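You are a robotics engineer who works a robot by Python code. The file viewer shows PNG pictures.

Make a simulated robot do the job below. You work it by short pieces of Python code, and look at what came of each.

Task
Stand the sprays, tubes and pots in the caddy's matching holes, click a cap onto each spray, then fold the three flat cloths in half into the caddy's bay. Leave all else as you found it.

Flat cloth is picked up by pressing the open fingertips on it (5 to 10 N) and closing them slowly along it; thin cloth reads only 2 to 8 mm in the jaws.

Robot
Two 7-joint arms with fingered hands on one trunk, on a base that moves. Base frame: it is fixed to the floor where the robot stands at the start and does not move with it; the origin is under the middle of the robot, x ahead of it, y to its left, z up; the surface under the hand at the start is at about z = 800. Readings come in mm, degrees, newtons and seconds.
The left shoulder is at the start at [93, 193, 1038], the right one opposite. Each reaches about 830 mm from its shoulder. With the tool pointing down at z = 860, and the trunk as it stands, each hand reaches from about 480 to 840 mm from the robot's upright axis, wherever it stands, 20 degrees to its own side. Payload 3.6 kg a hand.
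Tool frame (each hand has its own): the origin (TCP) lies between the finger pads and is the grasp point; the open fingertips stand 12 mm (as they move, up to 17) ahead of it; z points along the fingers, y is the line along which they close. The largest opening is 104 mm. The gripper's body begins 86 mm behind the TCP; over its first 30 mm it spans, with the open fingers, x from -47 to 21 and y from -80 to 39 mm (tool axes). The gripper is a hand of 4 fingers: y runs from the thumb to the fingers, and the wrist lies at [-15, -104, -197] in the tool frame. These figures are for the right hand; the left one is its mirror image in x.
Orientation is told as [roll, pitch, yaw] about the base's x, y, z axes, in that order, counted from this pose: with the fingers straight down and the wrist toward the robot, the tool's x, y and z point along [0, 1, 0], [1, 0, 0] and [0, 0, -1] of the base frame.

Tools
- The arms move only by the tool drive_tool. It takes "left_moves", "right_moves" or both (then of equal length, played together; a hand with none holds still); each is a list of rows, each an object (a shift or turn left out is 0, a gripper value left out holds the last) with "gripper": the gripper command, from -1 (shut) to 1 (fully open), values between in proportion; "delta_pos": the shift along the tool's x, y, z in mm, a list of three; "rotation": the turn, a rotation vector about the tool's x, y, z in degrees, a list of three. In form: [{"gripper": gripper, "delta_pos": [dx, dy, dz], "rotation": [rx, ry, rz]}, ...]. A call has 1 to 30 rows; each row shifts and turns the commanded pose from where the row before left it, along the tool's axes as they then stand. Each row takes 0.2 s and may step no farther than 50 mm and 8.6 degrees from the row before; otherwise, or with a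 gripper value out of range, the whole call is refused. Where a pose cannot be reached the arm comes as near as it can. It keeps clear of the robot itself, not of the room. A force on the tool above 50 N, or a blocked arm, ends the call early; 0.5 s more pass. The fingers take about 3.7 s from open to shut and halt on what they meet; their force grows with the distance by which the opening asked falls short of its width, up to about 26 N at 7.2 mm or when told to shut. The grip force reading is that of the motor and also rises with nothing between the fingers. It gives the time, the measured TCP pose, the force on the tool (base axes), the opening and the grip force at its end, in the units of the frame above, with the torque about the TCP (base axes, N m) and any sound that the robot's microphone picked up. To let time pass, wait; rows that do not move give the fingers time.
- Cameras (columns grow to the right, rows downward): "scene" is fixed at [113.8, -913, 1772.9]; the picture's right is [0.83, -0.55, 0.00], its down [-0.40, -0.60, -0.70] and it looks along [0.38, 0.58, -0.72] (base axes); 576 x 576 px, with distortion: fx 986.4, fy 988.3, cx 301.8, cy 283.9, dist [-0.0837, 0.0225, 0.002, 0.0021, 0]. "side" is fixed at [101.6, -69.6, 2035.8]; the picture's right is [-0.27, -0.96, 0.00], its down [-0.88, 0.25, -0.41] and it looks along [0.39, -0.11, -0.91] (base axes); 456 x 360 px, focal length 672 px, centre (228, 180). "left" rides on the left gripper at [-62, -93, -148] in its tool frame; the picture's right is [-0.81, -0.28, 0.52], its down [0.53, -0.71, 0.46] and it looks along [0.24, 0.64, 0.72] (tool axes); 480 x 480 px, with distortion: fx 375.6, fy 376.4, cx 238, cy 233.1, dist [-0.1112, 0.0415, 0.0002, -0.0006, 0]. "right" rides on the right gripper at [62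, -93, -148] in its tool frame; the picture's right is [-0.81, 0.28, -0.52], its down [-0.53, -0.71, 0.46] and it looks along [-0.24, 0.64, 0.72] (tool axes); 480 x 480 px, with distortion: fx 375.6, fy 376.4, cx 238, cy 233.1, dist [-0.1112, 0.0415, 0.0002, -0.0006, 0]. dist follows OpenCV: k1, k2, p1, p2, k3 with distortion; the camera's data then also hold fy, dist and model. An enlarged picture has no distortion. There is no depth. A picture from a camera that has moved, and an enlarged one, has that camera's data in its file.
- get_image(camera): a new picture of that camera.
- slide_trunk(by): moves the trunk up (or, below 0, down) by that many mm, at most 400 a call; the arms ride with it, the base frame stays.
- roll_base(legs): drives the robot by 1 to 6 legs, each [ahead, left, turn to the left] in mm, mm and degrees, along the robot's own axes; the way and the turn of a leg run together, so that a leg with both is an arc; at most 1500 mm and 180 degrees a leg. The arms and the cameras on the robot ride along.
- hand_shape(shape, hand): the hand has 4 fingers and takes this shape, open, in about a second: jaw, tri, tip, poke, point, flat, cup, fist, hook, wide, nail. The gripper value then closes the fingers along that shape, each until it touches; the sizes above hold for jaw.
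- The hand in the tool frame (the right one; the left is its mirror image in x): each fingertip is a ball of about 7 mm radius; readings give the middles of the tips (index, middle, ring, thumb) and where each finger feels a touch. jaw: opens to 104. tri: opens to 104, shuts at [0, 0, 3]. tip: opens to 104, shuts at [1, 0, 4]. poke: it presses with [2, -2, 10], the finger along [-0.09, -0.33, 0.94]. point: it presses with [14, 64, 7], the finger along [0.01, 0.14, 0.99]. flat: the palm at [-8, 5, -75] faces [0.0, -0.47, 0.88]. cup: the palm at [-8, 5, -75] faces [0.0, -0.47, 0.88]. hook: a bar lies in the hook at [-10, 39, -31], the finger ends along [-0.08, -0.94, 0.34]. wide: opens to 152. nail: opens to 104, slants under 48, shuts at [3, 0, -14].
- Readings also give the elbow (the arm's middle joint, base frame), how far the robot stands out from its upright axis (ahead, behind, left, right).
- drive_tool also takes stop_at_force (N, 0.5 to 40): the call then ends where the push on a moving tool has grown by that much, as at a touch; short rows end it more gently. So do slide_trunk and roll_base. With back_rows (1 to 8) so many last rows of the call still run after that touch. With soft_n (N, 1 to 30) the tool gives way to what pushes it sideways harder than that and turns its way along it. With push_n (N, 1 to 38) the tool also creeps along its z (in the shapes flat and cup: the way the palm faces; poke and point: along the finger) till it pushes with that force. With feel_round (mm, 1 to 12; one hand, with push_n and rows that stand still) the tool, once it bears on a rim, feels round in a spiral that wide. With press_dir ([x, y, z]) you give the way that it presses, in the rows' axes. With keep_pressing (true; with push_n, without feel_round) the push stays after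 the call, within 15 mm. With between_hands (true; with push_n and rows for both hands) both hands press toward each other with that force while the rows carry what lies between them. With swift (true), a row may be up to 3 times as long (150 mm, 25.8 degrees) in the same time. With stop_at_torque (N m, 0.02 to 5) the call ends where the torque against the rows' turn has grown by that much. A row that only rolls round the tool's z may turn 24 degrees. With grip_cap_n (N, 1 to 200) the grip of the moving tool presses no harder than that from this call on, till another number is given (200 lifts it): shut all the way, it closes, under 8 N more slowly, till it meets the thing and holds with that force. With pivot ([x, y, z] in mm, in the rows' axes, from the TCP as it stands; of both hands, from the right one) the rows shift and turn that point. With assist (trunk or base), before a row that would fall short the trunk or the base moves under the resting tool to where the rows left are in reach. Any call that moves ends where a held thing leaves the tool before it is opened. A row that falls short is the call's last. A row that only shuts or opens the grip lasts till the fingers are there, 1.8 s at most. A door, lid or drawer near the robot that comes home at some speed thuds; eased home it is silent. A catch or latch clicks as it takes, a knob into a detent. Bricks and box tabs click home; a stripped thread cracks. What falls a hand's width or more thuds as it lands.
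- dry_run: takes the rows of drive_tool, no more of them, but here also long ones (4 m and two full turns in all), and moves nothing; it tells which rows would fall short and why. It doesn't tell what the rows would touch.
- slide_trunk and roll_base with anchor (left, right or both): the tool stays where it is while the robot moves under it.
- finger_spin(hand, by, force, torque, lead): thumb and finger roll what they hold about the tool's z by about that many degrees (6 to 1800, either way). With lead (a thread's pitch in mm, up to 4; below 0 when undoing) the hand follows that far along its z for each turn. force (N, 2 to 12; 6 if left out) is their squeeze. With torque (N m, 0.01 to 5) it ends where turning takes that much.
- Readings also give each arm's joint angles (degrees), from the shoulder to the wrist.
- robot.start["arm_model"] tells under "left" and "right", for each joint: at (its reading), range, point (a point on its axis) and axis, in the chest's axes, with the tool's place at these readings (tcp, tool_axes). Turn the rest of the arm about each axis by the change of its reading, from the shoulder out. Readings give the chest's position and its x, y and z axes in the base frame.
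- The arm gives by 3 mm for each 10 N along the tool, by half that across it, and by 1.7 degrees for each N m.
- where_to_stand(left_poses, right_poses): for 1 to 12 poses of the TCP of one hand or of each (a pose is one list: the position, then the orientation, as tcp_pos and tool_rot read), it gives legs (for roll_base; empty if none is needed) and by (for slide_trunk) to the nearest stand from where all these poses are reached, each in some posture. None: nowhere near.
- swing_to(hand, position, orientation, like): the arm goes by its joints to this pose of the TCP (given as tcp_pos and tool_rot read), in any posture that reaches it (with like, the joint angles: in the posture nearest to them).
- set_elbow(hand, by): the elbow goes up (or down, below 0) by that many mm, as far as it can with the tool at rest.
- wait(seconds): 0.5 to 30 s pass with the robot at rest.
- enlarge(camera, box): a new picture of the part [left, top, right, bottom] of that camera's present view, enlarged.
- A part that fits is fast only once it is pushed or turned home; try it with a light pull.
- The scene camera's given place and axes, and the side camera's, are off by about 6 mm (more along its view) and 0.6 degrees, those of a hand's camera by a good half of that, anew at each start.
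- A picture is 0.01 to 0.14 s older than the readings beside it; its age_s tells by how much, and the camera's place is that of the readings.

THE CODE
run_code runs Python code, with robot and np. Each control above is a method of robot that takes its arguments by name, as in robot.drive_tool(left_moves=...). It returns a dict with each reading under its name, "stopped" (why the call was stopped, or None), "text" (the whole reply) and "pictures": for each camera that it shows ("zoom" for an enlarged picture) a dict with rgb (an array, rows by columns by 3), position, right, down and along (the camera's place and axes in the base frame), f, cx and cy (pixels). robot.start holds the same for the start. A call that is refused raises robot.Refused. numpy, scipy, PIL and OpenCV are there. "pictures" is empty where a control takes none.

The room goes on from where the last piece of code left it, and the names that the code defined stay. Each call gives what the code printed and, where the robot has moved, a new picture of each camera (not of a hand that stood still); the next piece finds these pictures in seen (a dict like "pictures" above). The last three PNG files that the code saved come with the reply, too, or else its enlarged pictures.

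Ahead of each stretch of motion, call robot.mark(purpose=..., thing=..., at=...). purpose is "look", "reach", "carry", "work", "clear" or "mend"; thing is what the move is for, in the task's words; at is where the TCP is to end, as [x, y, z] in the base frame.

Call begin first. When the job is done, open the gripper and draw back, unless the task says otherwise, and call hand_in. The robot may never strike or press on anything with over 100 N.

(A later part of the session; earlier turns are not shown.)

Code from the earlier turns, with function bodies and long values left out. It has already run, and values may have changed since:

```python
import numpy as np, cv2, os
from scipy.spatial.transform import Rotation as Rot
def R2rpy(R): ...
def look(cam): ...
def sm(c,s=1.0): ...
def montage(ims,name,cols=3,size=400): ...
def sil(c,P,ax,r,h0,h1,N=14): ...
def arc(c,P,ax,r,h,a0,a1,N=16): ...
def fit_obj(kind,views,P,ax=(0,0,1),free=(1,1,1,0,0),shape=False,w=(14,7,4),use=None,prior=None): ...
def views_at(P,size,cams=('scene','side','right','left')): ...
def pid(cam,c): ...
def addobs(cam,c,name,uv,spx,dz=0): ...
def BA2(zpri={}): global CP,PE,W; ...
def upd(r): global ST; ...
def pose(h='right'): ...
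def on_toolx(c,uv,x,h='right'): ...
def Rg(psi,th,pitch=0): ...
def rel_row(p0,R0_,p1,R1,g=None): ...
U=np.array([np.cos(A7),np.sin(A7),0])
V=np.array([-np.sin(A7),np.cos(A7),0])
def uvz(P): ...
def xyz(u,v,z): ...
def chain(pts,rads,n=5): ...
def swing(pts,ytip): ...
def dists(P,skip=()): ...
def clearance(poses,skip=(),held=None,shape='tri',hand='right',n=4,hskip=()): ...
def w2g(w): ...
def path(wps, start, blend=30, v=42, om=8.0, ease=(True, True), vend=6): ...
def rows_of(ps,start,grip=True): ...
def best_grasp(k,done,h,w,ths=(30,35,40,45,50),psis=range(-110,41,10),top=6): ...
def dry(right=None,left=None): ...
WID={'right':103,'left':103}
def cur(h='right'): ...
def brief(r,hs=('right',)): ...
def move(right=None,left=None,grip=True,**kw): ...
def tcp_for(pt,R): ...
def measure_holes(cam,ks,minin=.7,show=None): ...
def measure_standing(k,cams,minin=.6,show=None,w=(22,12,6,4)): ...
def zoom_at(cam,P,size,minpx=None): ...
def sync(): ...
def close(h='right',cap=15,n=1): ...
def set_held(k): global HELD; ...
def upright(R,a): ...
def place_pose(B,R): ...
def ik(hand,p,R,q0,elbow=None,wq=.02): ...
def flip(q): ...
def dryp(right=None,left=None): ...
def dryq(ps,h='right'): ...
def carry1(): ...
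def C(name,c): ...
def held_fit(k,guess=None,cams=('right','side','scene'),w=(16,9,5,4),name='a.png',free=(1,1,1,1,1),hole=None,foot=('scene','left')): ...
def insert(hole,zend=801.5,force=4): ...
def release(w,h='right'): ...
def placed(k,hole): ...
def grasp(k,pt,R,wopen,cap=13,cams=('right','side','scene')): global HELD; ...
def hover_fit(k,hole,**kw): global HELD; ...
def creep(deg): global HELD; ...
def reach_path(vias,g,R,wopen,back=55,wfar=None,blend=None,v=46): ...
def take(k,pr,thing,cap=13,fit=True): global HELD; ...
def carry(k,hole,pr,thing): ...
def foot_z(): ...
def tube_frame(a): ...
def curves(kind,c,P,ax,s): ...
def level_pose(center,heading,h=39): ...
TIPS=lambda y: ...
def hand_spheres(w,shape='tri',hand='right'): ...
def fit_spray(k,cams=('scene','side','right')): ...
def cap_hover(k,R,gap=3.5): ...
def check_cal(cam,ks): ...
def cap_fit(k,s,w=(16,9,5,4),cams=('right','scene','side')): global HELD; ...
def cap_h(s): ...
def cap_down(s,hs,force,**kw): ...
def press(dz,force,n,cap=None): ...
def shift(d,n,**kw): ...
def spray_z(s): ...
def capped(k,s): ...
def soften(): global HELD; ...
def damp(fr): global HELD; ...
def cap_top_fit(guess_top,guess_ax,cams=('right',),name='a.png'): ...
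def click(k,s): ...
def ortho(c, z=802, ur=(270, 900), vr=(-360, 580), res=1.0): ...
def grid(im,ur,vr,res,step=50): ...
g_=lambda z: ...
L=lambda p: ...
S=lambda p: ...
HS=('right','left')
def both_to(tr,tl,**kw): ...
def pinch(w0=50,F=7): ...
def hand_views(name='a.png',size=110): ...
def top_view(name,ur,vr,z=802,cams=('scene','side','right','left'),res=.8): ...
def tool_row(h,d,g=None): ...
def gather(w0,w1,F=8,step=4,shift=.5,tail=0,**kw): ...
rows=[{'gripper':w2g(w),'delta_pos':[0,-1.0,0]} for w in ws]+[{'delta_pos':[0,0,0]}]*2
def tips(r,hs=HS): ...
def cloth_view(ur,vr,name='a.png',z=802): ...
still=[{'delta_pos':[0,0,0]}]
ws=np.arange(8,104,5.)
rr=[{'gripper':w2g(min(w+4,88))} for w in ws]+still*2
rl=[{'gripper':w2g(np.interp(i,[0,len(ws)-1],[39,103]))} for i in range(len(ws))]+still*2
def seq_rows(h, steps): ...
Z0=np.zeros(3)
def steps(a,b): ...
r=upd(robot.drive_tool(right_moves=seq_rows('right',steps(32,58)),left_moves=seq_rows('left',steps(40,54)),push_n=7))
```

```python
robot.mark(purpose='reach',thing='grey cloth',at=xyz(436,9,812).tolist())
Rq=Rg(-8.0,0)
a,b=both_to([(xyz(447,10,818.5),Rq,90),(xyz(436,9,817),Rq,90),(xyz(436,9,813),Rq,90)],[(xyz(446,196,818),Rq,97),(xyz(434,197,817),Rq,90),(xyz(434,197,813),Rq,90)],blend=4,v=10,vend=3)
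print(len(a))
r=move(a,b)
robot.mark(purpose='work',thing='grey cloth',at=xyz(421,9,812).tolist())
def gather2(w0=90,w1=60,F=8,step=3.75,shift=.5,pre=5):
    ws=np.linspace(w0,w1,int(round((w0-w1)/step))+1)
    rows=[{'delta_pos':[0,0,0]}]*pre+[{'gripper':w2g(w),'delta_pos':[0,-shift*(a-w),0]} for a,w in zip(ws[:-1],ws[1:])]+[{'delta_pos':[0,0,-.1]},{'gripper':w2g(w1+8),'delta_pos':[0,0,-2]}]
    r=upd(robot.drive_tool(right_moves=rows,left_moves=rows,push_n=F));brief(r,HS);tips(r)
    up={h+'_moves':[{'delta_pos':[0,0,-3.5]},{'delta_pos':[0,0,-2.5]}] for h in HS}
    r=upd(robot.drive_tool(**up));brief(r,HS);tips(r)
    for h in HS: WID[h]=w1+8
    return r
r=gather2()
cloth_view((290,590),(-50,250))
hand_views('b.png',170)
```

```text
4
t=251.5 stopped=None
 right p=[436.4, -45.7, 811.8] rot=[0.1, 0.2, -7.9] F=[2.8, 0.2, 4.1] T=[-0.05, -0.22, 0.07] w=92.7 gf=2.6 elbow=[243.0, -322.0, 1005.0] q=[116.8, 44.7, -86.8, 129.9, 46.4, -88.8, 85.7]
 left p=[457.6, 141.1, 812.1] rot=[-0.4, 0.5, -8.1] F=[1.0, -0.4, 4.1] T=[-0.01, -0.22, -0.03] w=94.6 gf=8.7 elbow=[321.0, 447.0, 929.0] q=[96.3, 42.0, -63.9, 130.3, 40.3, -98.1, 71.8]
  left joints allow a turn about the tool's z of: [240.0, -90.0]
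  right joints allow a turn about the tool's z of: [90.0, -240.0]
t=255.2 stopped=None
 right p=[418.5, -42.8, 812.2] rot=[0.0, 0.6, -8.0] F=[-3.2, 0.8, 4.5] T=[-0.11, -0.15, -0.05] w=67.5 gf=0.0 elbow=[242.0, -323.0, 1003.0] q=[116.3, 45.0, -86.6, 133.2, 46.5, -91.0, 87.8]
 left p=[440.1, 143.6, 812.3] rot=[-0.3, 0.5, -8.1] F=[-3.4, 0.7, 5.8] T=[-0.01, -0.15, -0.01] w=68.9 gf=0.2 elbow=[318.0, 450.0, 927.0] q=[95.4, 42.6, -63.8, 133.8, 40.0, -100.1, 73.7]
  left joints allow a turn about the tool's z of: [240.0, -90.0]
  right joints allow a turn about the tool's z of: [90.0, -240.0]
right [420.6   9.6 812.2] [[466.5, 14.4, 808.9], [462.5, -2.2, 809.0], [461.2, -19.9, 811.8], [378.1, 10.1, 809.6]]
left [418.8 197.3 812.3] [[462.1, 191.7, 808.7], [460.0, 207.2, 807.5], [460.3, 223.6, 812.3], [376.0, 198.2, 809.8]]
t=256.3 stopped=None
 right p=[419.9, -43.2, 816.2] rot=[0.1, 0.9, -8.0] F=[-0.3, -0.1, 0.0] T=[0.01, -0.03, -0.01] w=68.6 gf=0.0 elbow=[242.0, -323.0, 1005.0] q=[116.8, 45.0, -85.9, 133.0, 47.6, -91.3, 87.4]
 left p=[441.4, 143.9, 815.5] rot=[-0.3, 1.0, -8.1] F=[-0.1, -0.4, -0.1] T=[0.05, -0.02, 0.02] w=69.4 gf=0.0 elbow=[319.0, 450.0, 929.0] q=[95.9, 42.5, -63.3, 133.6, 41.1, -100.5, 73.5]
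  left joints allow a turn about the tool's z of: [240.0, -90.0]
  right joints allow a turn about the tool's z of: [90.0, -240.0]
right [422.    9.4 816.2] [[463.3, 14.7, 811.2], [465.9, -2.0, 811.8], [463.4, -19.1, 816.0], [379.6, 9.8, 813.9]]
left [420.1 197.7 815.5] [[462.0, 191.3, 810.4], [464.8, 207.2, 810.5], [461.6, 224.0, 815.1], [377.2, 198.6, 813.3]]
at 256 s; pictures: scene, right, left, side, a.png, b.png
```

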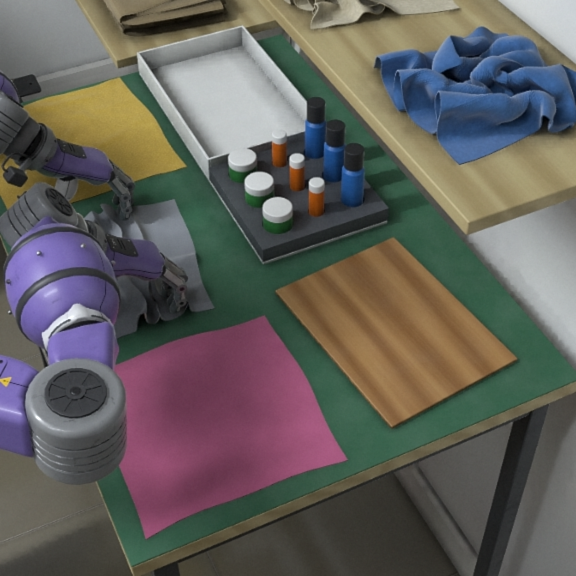

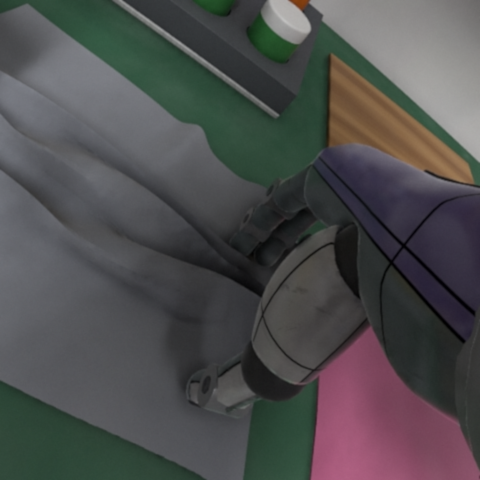

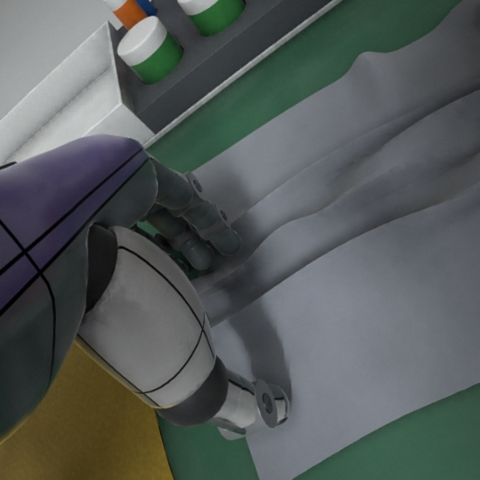

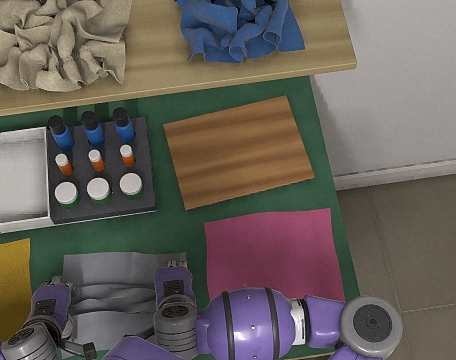

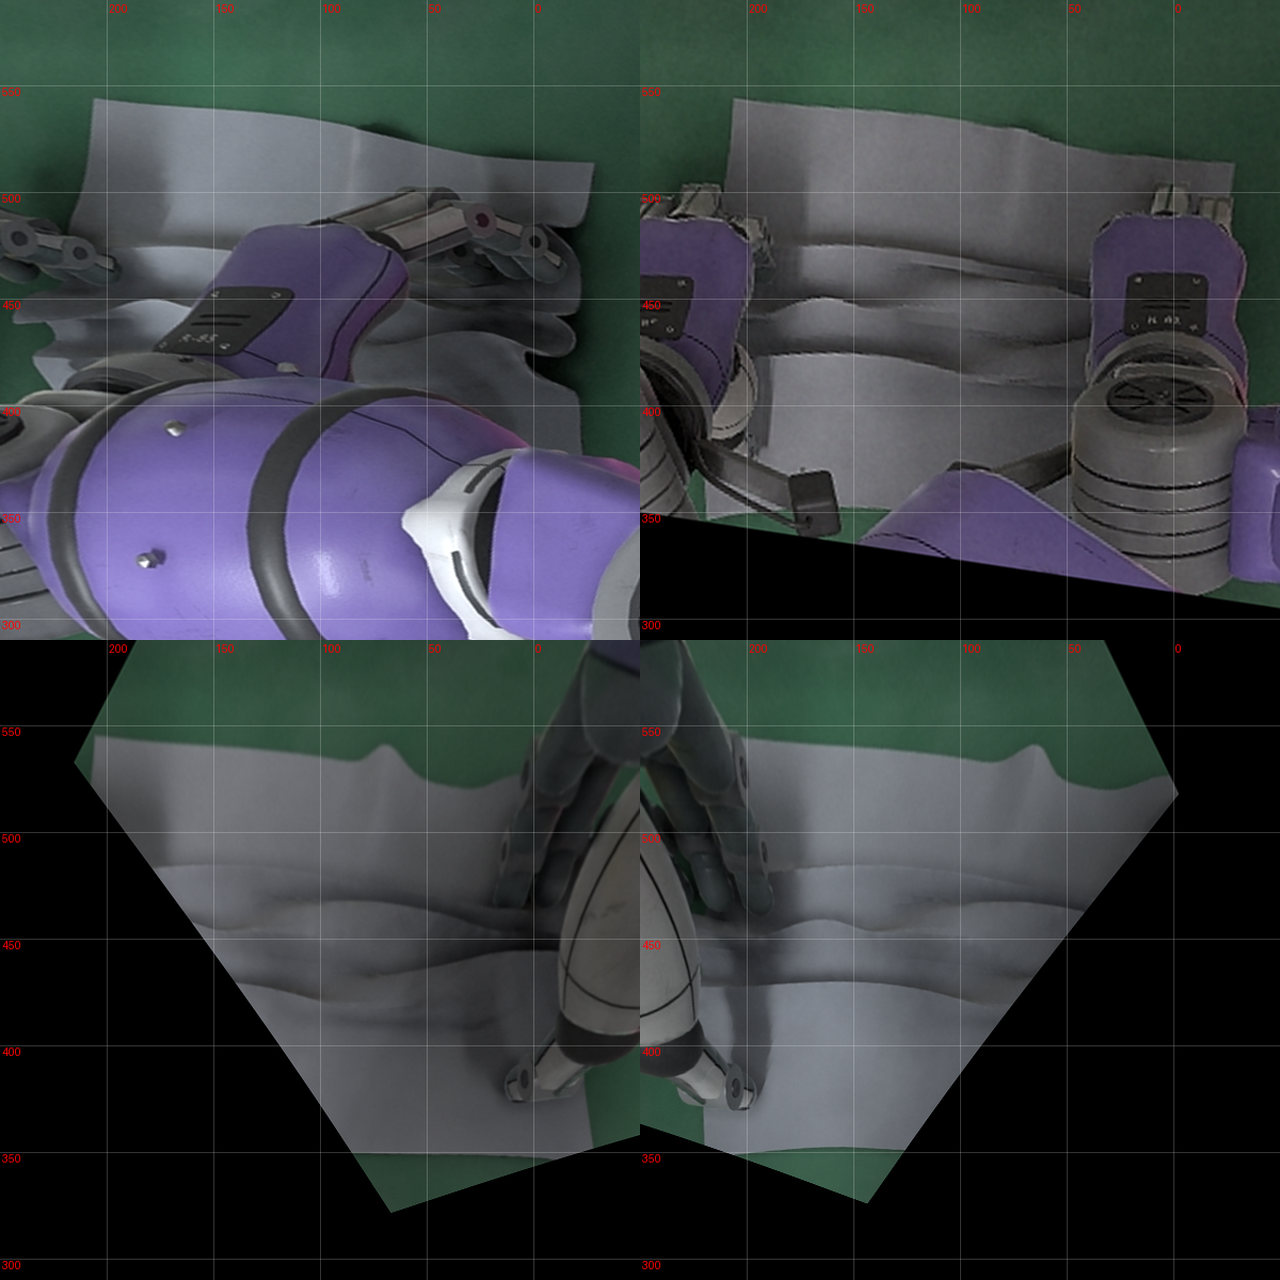

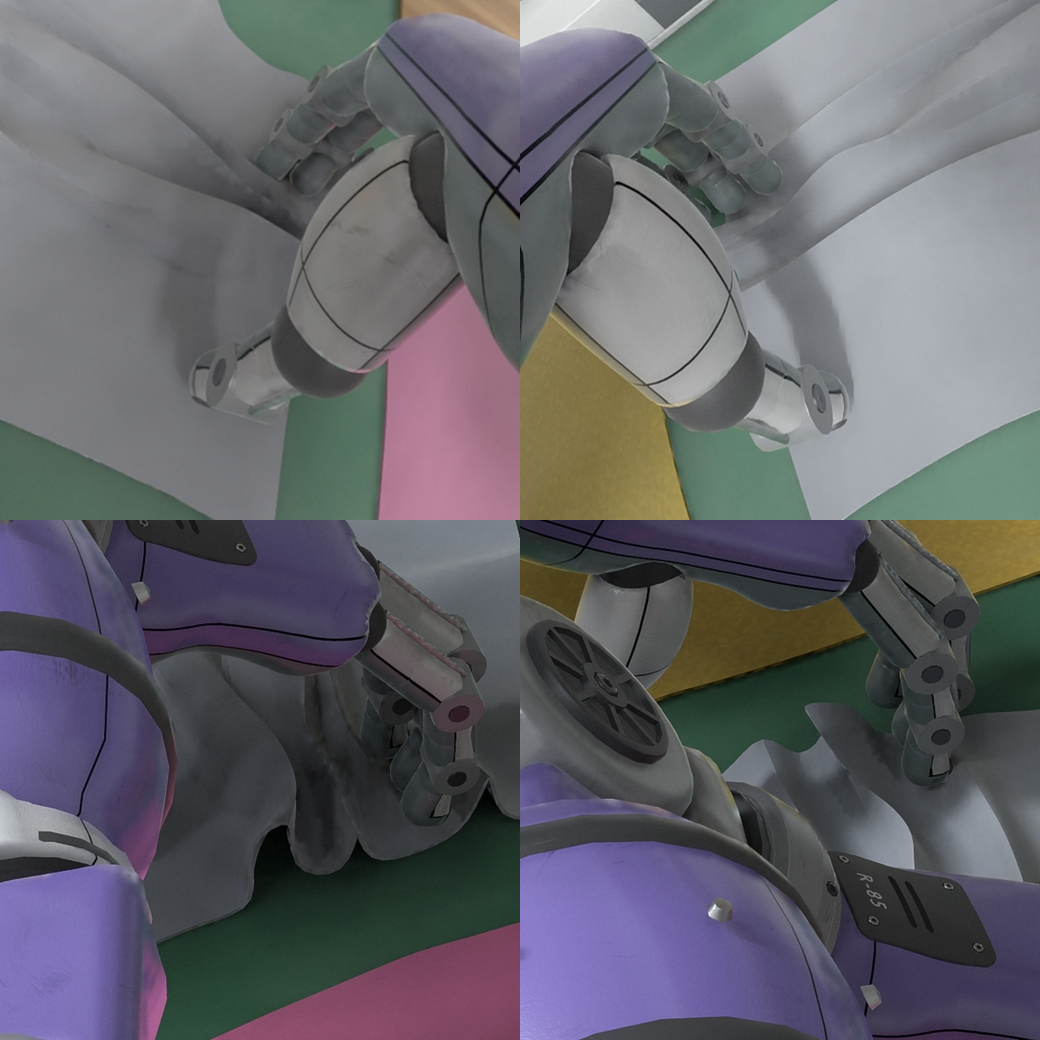

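```python
robot.mark(purpose='mend',thing='grey cloth',at=xyz(497,9,815).tolist())
Rp=Rg(-8.0,0,2.2)
print(R2rpy(Rp))
a,b=both_to([(xyz(424,9.5,828),Rp,76),(xyz(441,9,829),Rp,100),(xyz(441,9,815),Rp,100)],[(xyz(423,197,823),Rp,75),(xyz(437,196,823),Rp,90),(xyz(437,196,816),Rp,90)],blend=5,v=9,vend=3)
print(len(a),dryp(a,b))
r=move(a,b);tips(r)
def st(d): return [(Z0,0,None)]*4+[(U*d/7,0,None)]*7
r=upd(robot.drive_tool(right_moves=seq_rows('right',st(56)),left_moves=seq_rows('left',st(30)),push_n=6));brief(r,HS);tips(r)
cloth_view((300,600),(-50,250))
hand_views('b.png',170)
```

```text
[-0.   2.2 -8. ]
every row is in reach
7 True
t=258.2 stopped=None
 right p=[438.3, -45.5, 815.7] rot=[-0.1, 2.1, -8.1] F=[-0.2, -0.5, 0.4] T=[0.06, 0.01, 0.02] w=96.3 gf=0.0 elbow=[246.0, -320.0, 1004.0] q=[116.6, 44.0, -84.9, 128.1, 49.3, -89.6, 83.9]
 left p=[458.3, 139.9, 816.3] rot=[0.1, 1.8, -8.1] F=[0.2, 0.2, 1.0] T=[0.0, -0.04, 0.01] w=89.9 gf=0.0 elbow=[325.0, 442.0, 930.0] q=[96.9, 40.9, -62.9, 129.1, 42.0, -99.7, 71.0]
  left joints allow a turn about the tool's z of: [230.0, -120.0]
  right joints allow a turn about the tool's z of: [120.0, -240.0]
right [440.6   9.4 815.7] [[497.9, 13.8, 810.5], [498.0, -3.0, 809.3], [498.2, -19.7, 813.5], [382.8, 9.8, 815.2]]
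left [437.3 195.9 816.3] [[488.8, 189.1, 810.6], [491.5, 206.0, 811.2], [490.5, 223.1, 813.6], [384.8, 196.6, 814.9]]
t=260.9 stopped=None
 right p=[492.4, -52.8, 813.6] rot=[-0.3, 1.3, -8.2] F=[-4.9, 0.3, 7.1] T=[-0.17, -0.34, -0.08] w=96.0 gf=0.0 elbow=[257.0, -308.0, 1001.0] q=[116.1, 41.0, -83.9, 116.2, 48.6, -84.5, 76.6]
 left p=[486.7, 135.7, 813.0] rot=[0.0, 1.3, -8.1] F=[-2.5, 0.0, 5.7] T=[0.03, -0.23, 0.04] w=89.3 gf=0.1 elbow=[329.0, 435.0, 930.0] q=[97.2, 39.4, -62.8, 122.8, 41.1, -96.2, 67.2]
  left joints allow a turn about the tool's z of: [220.0, -50.0]
  right joints allow a turn about the tool's z of: [120.0, -210.0]
right [495.1   8.9 813.6] [[552.5, 13.1, 809.2], [552.6, -3.6, 808.0], [552.8, -20.3, 812.3], [437.4, 9.3, 812.3]]
left [466.  195.2 813. ] [[518.2, 187.9, 805.9], [514.2, 206.1, 807.9], [519.2, 222.4, 810.7], [413.5, 196.0, 811.1]]
at 261 s; pictures: scene, right, left, side, a.png, b.png
```

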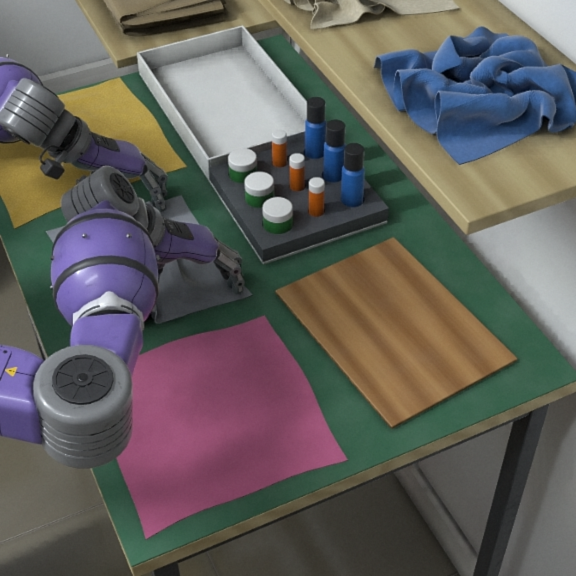

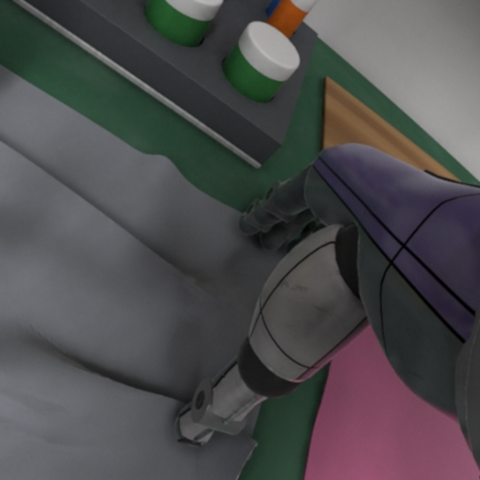

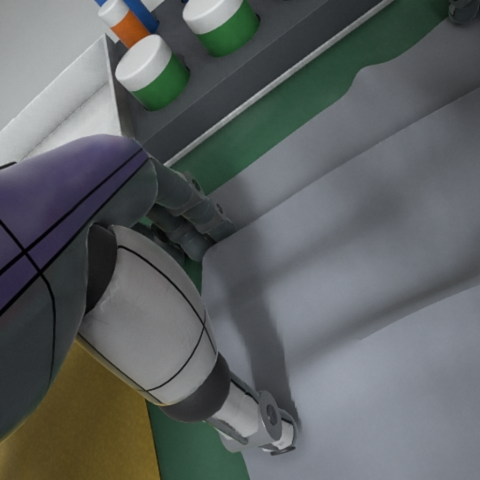

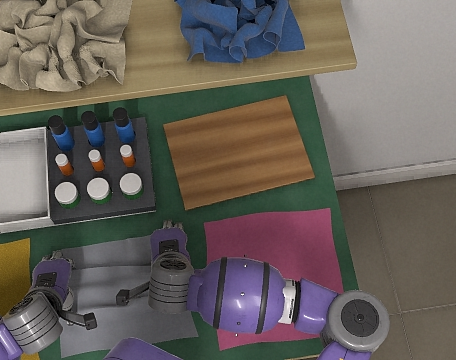

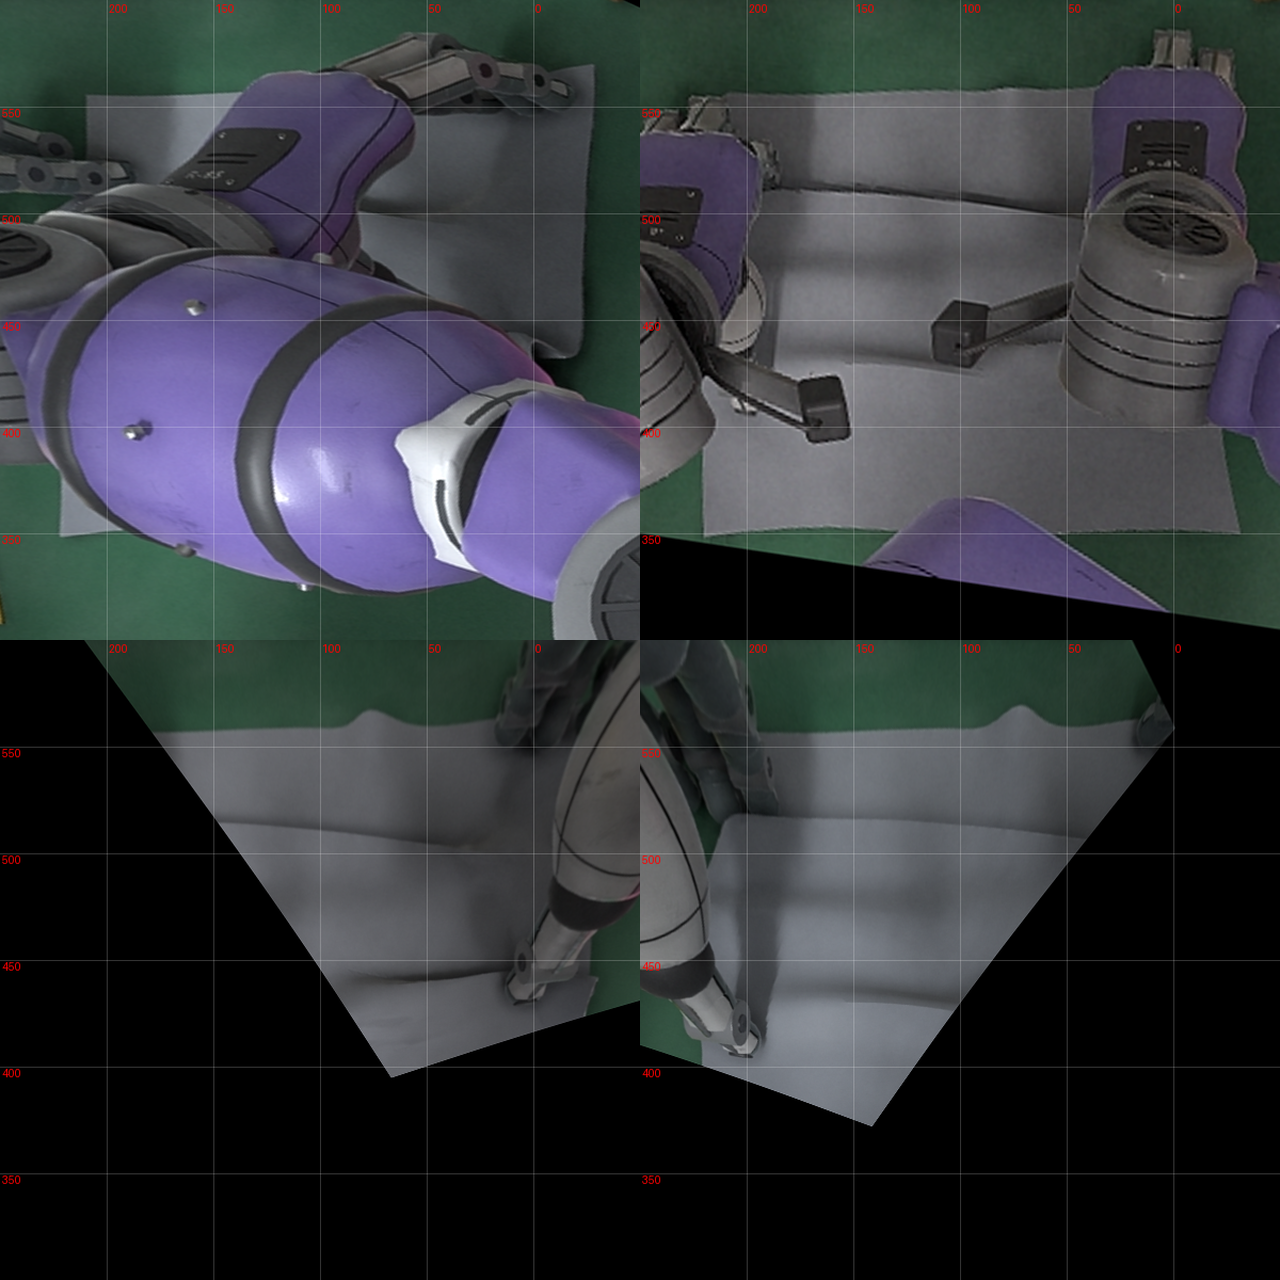

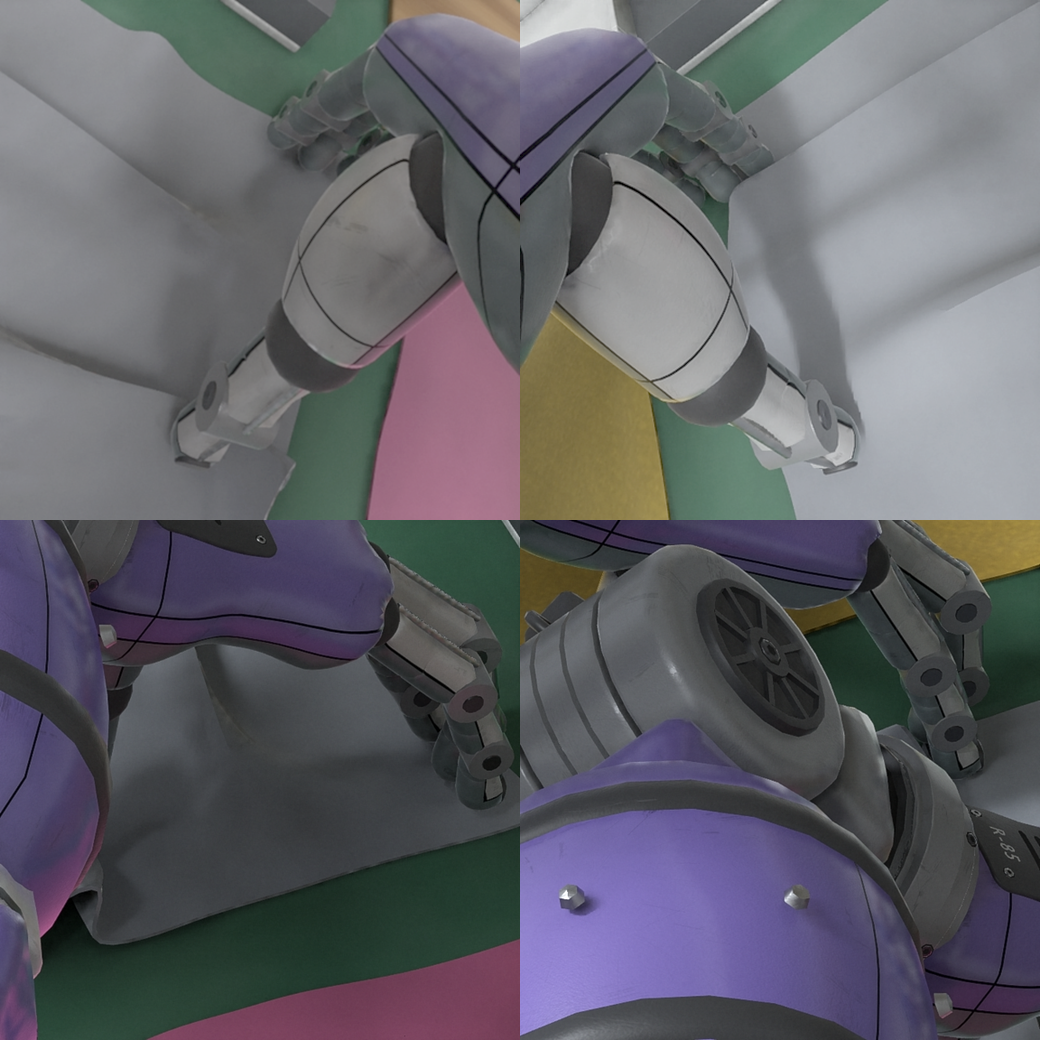

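```python
robot.mark(purpose='mend',thing='grey cloth',at=xyz(403,9,819).tolist())
Rm=Rg(-8.0,0,-7)
a,b=both_to([(xyz(493,9,834),Rg(-8,0,-1),96),(xyz(450,9,834),Rm,96)],[(xyz(465,195,832),Rg(-8,0,-1),90),(xyz(450,195,834),Rm,90)],blend=10,v=16,vend=4)
print(len(a),dryp(a,b))
r=move(a,b,grip=False)
try: r=upd(robot.hand_shape(shape='tip',hand='both'))
except Exception as e:
    print(e)
    for h in HS: r=upd(robot.hand_shape(shape='tip',hand=h))
brief(r,HS);tips(r);print(r['right_fingertips'],r['left_fingertips'])
WID.update(right=103,left=103)
cloth_view((300,600),(-50,250))
hand_views('b.png',170)
```

```text
every row is in reach
6 True
t=263.0 stopped=None
 right p=[449.7, -47.2, 830.7] rot=[0.1, -6.3, -7.8] F=[-0.1, 0.1, -0.1] T=[-0.02, -0.01, -0.02] w=95.8 gf=0.0 elbow=[242.0, -323.0, 1002.0] q=[116.0, 44.8, -84.8, 131.8, 40.4, -90.5, 85.7]
 left p=[472.2, 138.3, 831.6] rot=[0.3, -6.1, -7.7] F=[0.0, -0.1, 0.1] T=[0.01, 0.0, 0.01] w=89.0 gf=0.1 elbow=[324.0, 443.0, 929.0] q=[96.6, 41.2, -63.2, 131.8, 34.3, -99.1, 71.6]
  left joints allow a turn about the tool's z of: [240.0, -90.0]
  right joints allow a turn about the tool's z of: [90.0, -240.0]
no such shape or hand
t=264.8 stopped=None
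 right p=[449.6, -47.7, 831.0] rot=[0.2, -6.1, -7.8] F=[0.1, 0.1, 0.1] T=[-0.03, 0.03, -0.02] w=100.5 gf=0.0 elbow=[242.0, -324.0, 1002.0] q=[115.9, 45.0, -84.6, 131.7, 40.7, -90.3, 85.7]
 left p=[472.3, 138.0, 831.7] rot=[0.2, -6.0, -7.7] F=[0.0, 0.1, 0.3] T=[-0.01, 0.02, -0.01] w=103.9 gf=0.0 elbow=[324.0, 443.0, 929.0] q=[96.7, 41.2, -63.2, 131.7, 34.4, -99.1, 71.6]
right [452.    8.6 831. ] [[507.8, 8.9, 834.3], [443.2, -0.0, 877.0], [439.0, -16.1, 884.7], [393.7, 9.2, 822.5]]
left [451.5 195.7 831.7] [[511.0, 195.2, 836.2], [443.8, 204.7, 875.8], [440.5, 220.2, 881.4], [393.7, 197.4, 823.4]]
[[0.9, 55.8, 2.6], [-8.6, -3.8, -46.7], [-24.7, -7.0, -54.8], [-0.1, -58.9, 2.3]] [[0.1, 59.7, 1.8], [9.1, -3.1, -44.6], [24.6, -5.9, -50.5], [1.1, -58.3, 2.2]]
at 265 s; pictures: scene, right, left, side, a.png, b.png
```

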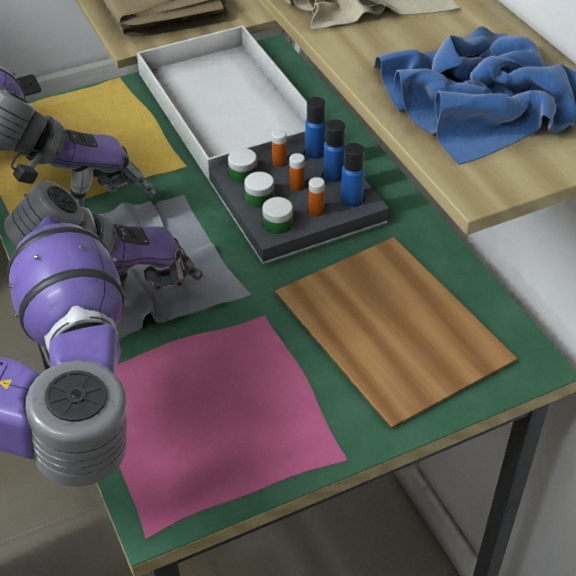

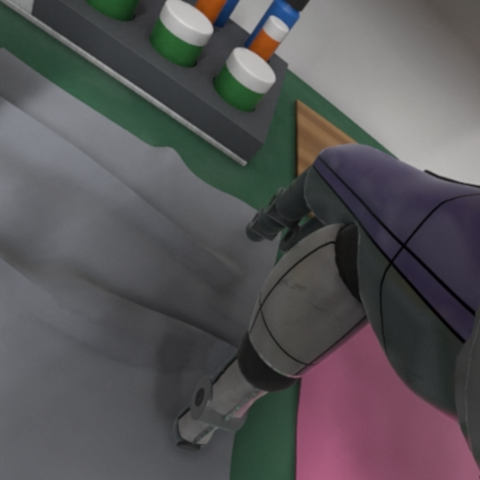

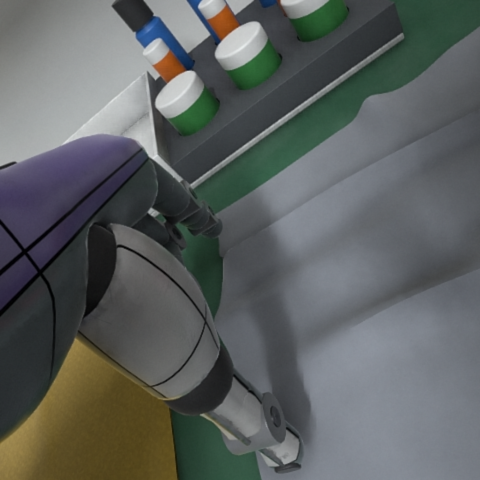

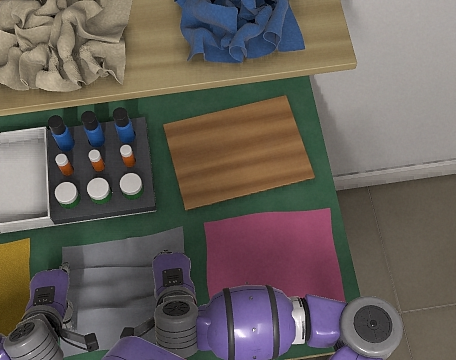

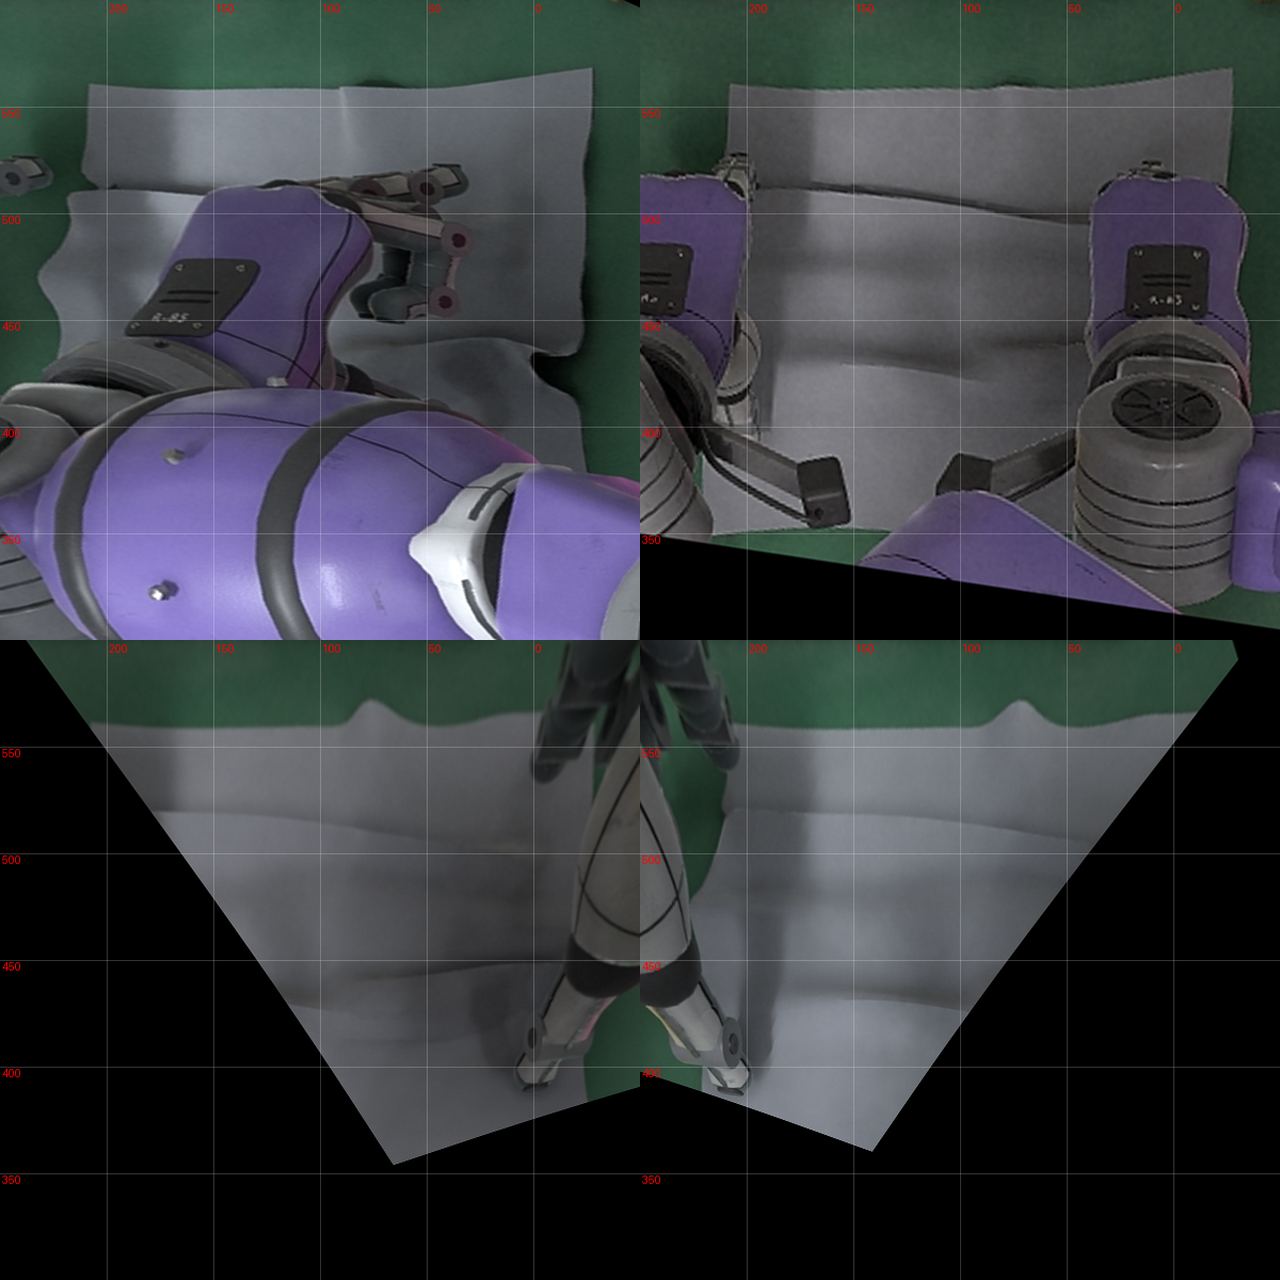

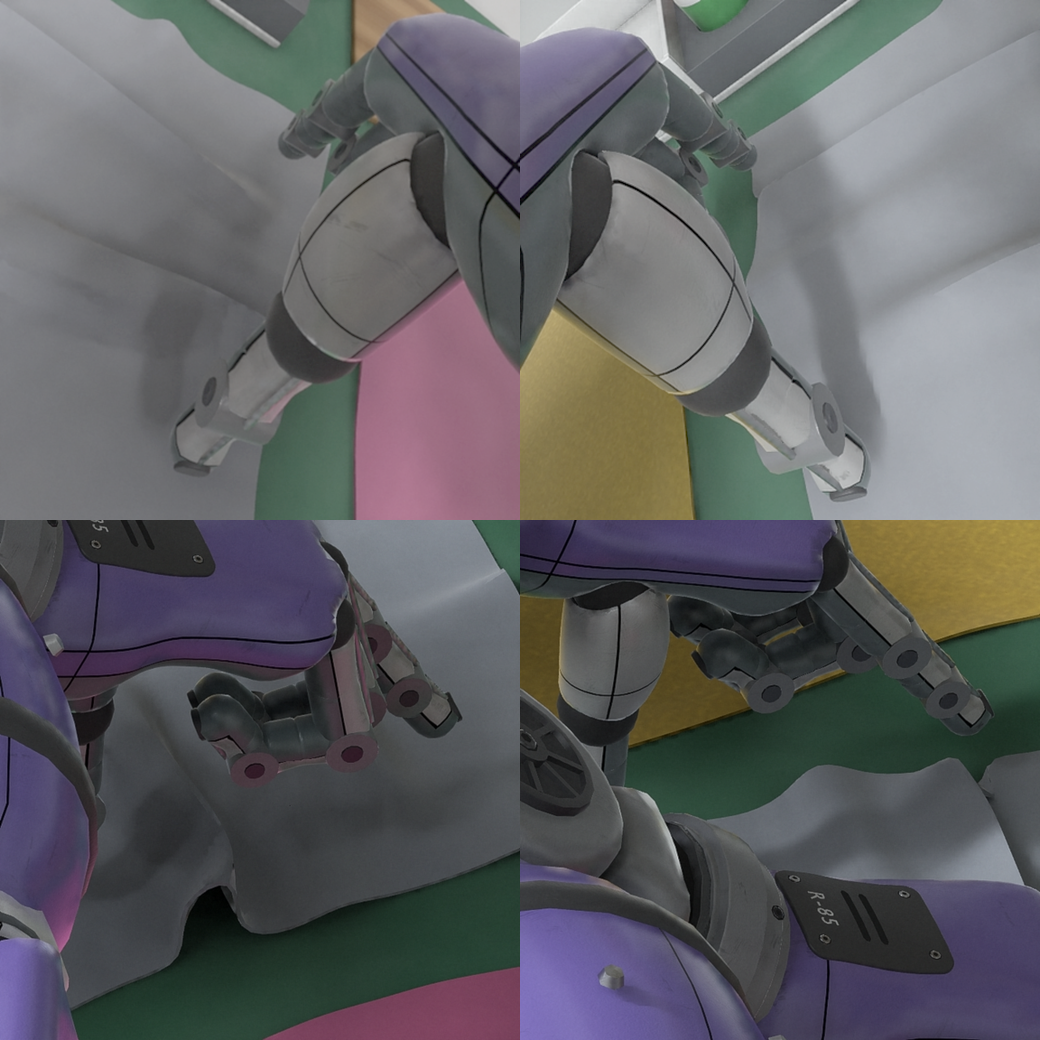

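```python
robot.mark(purpose='mend',thing='grey cloth',at=xyz(410,9,817).tolist())
def st(d): return [(np.array([0,0,-6.]),0,None)]*2+[(Z0,0,None)]*4+[(-U*d/6,0,None)]*6
r=upd(robot.drive_tool(right_moves=seq_rows('right',st(41)),left_moves=seq_rows('left',st(43)),push_n=6));brief(r,HS);tips(r)
cloth_view((280,580),(-50,250))
hand_views('b.png',170)
```

```text
t=267.7 stopped=None
 right p=[410.3, -42.3, 813.8] rot=[0.4, -6.0, -7.9] F=[1.4, -0.5, 3.4] T=[0.01, 0.18, 0.0] w=95.5 gf=0.0 elbow=[235.0, -326.0, 986.0] q=[112.0, 45.8, -85.5, 139.3, 36.5, -94.9, 90.4]
 left p=[431.2, 143.0, 813.3] rot=[0.1, -5.8, -7.6] F=[1.6, 0.0, 4.7] T=[0.02, 0.28, -0.02] w=103.3 gf=0.1 elbow=[311.0, 450.0, 913.0] q=[92.0, 42.5, -64.6, 139.6, 30.4, -102.8, 75.7]
  left joints allow a turn about the tool's z of: [260.0, -70.0]
  right joints allow a turn about the tool's z of: [70.0, -260.0]
right [412.4   9.1 813.8] [[468.1, 9.3, 817.1], [403.6, 0.3, 859.8], [399.4, -15.8, 867.4], [353.9, 13.3, 807.5]]
left [410.  195.6 813.3] [[469.6, 195.2, 817.5], [401.6, 204.1, 859.7], [397.6, 220.4, 867.2], [344.5, 194.7, 807.7]]
at 272 s; pictures: scene, right, left, side, a.png, b.png
```

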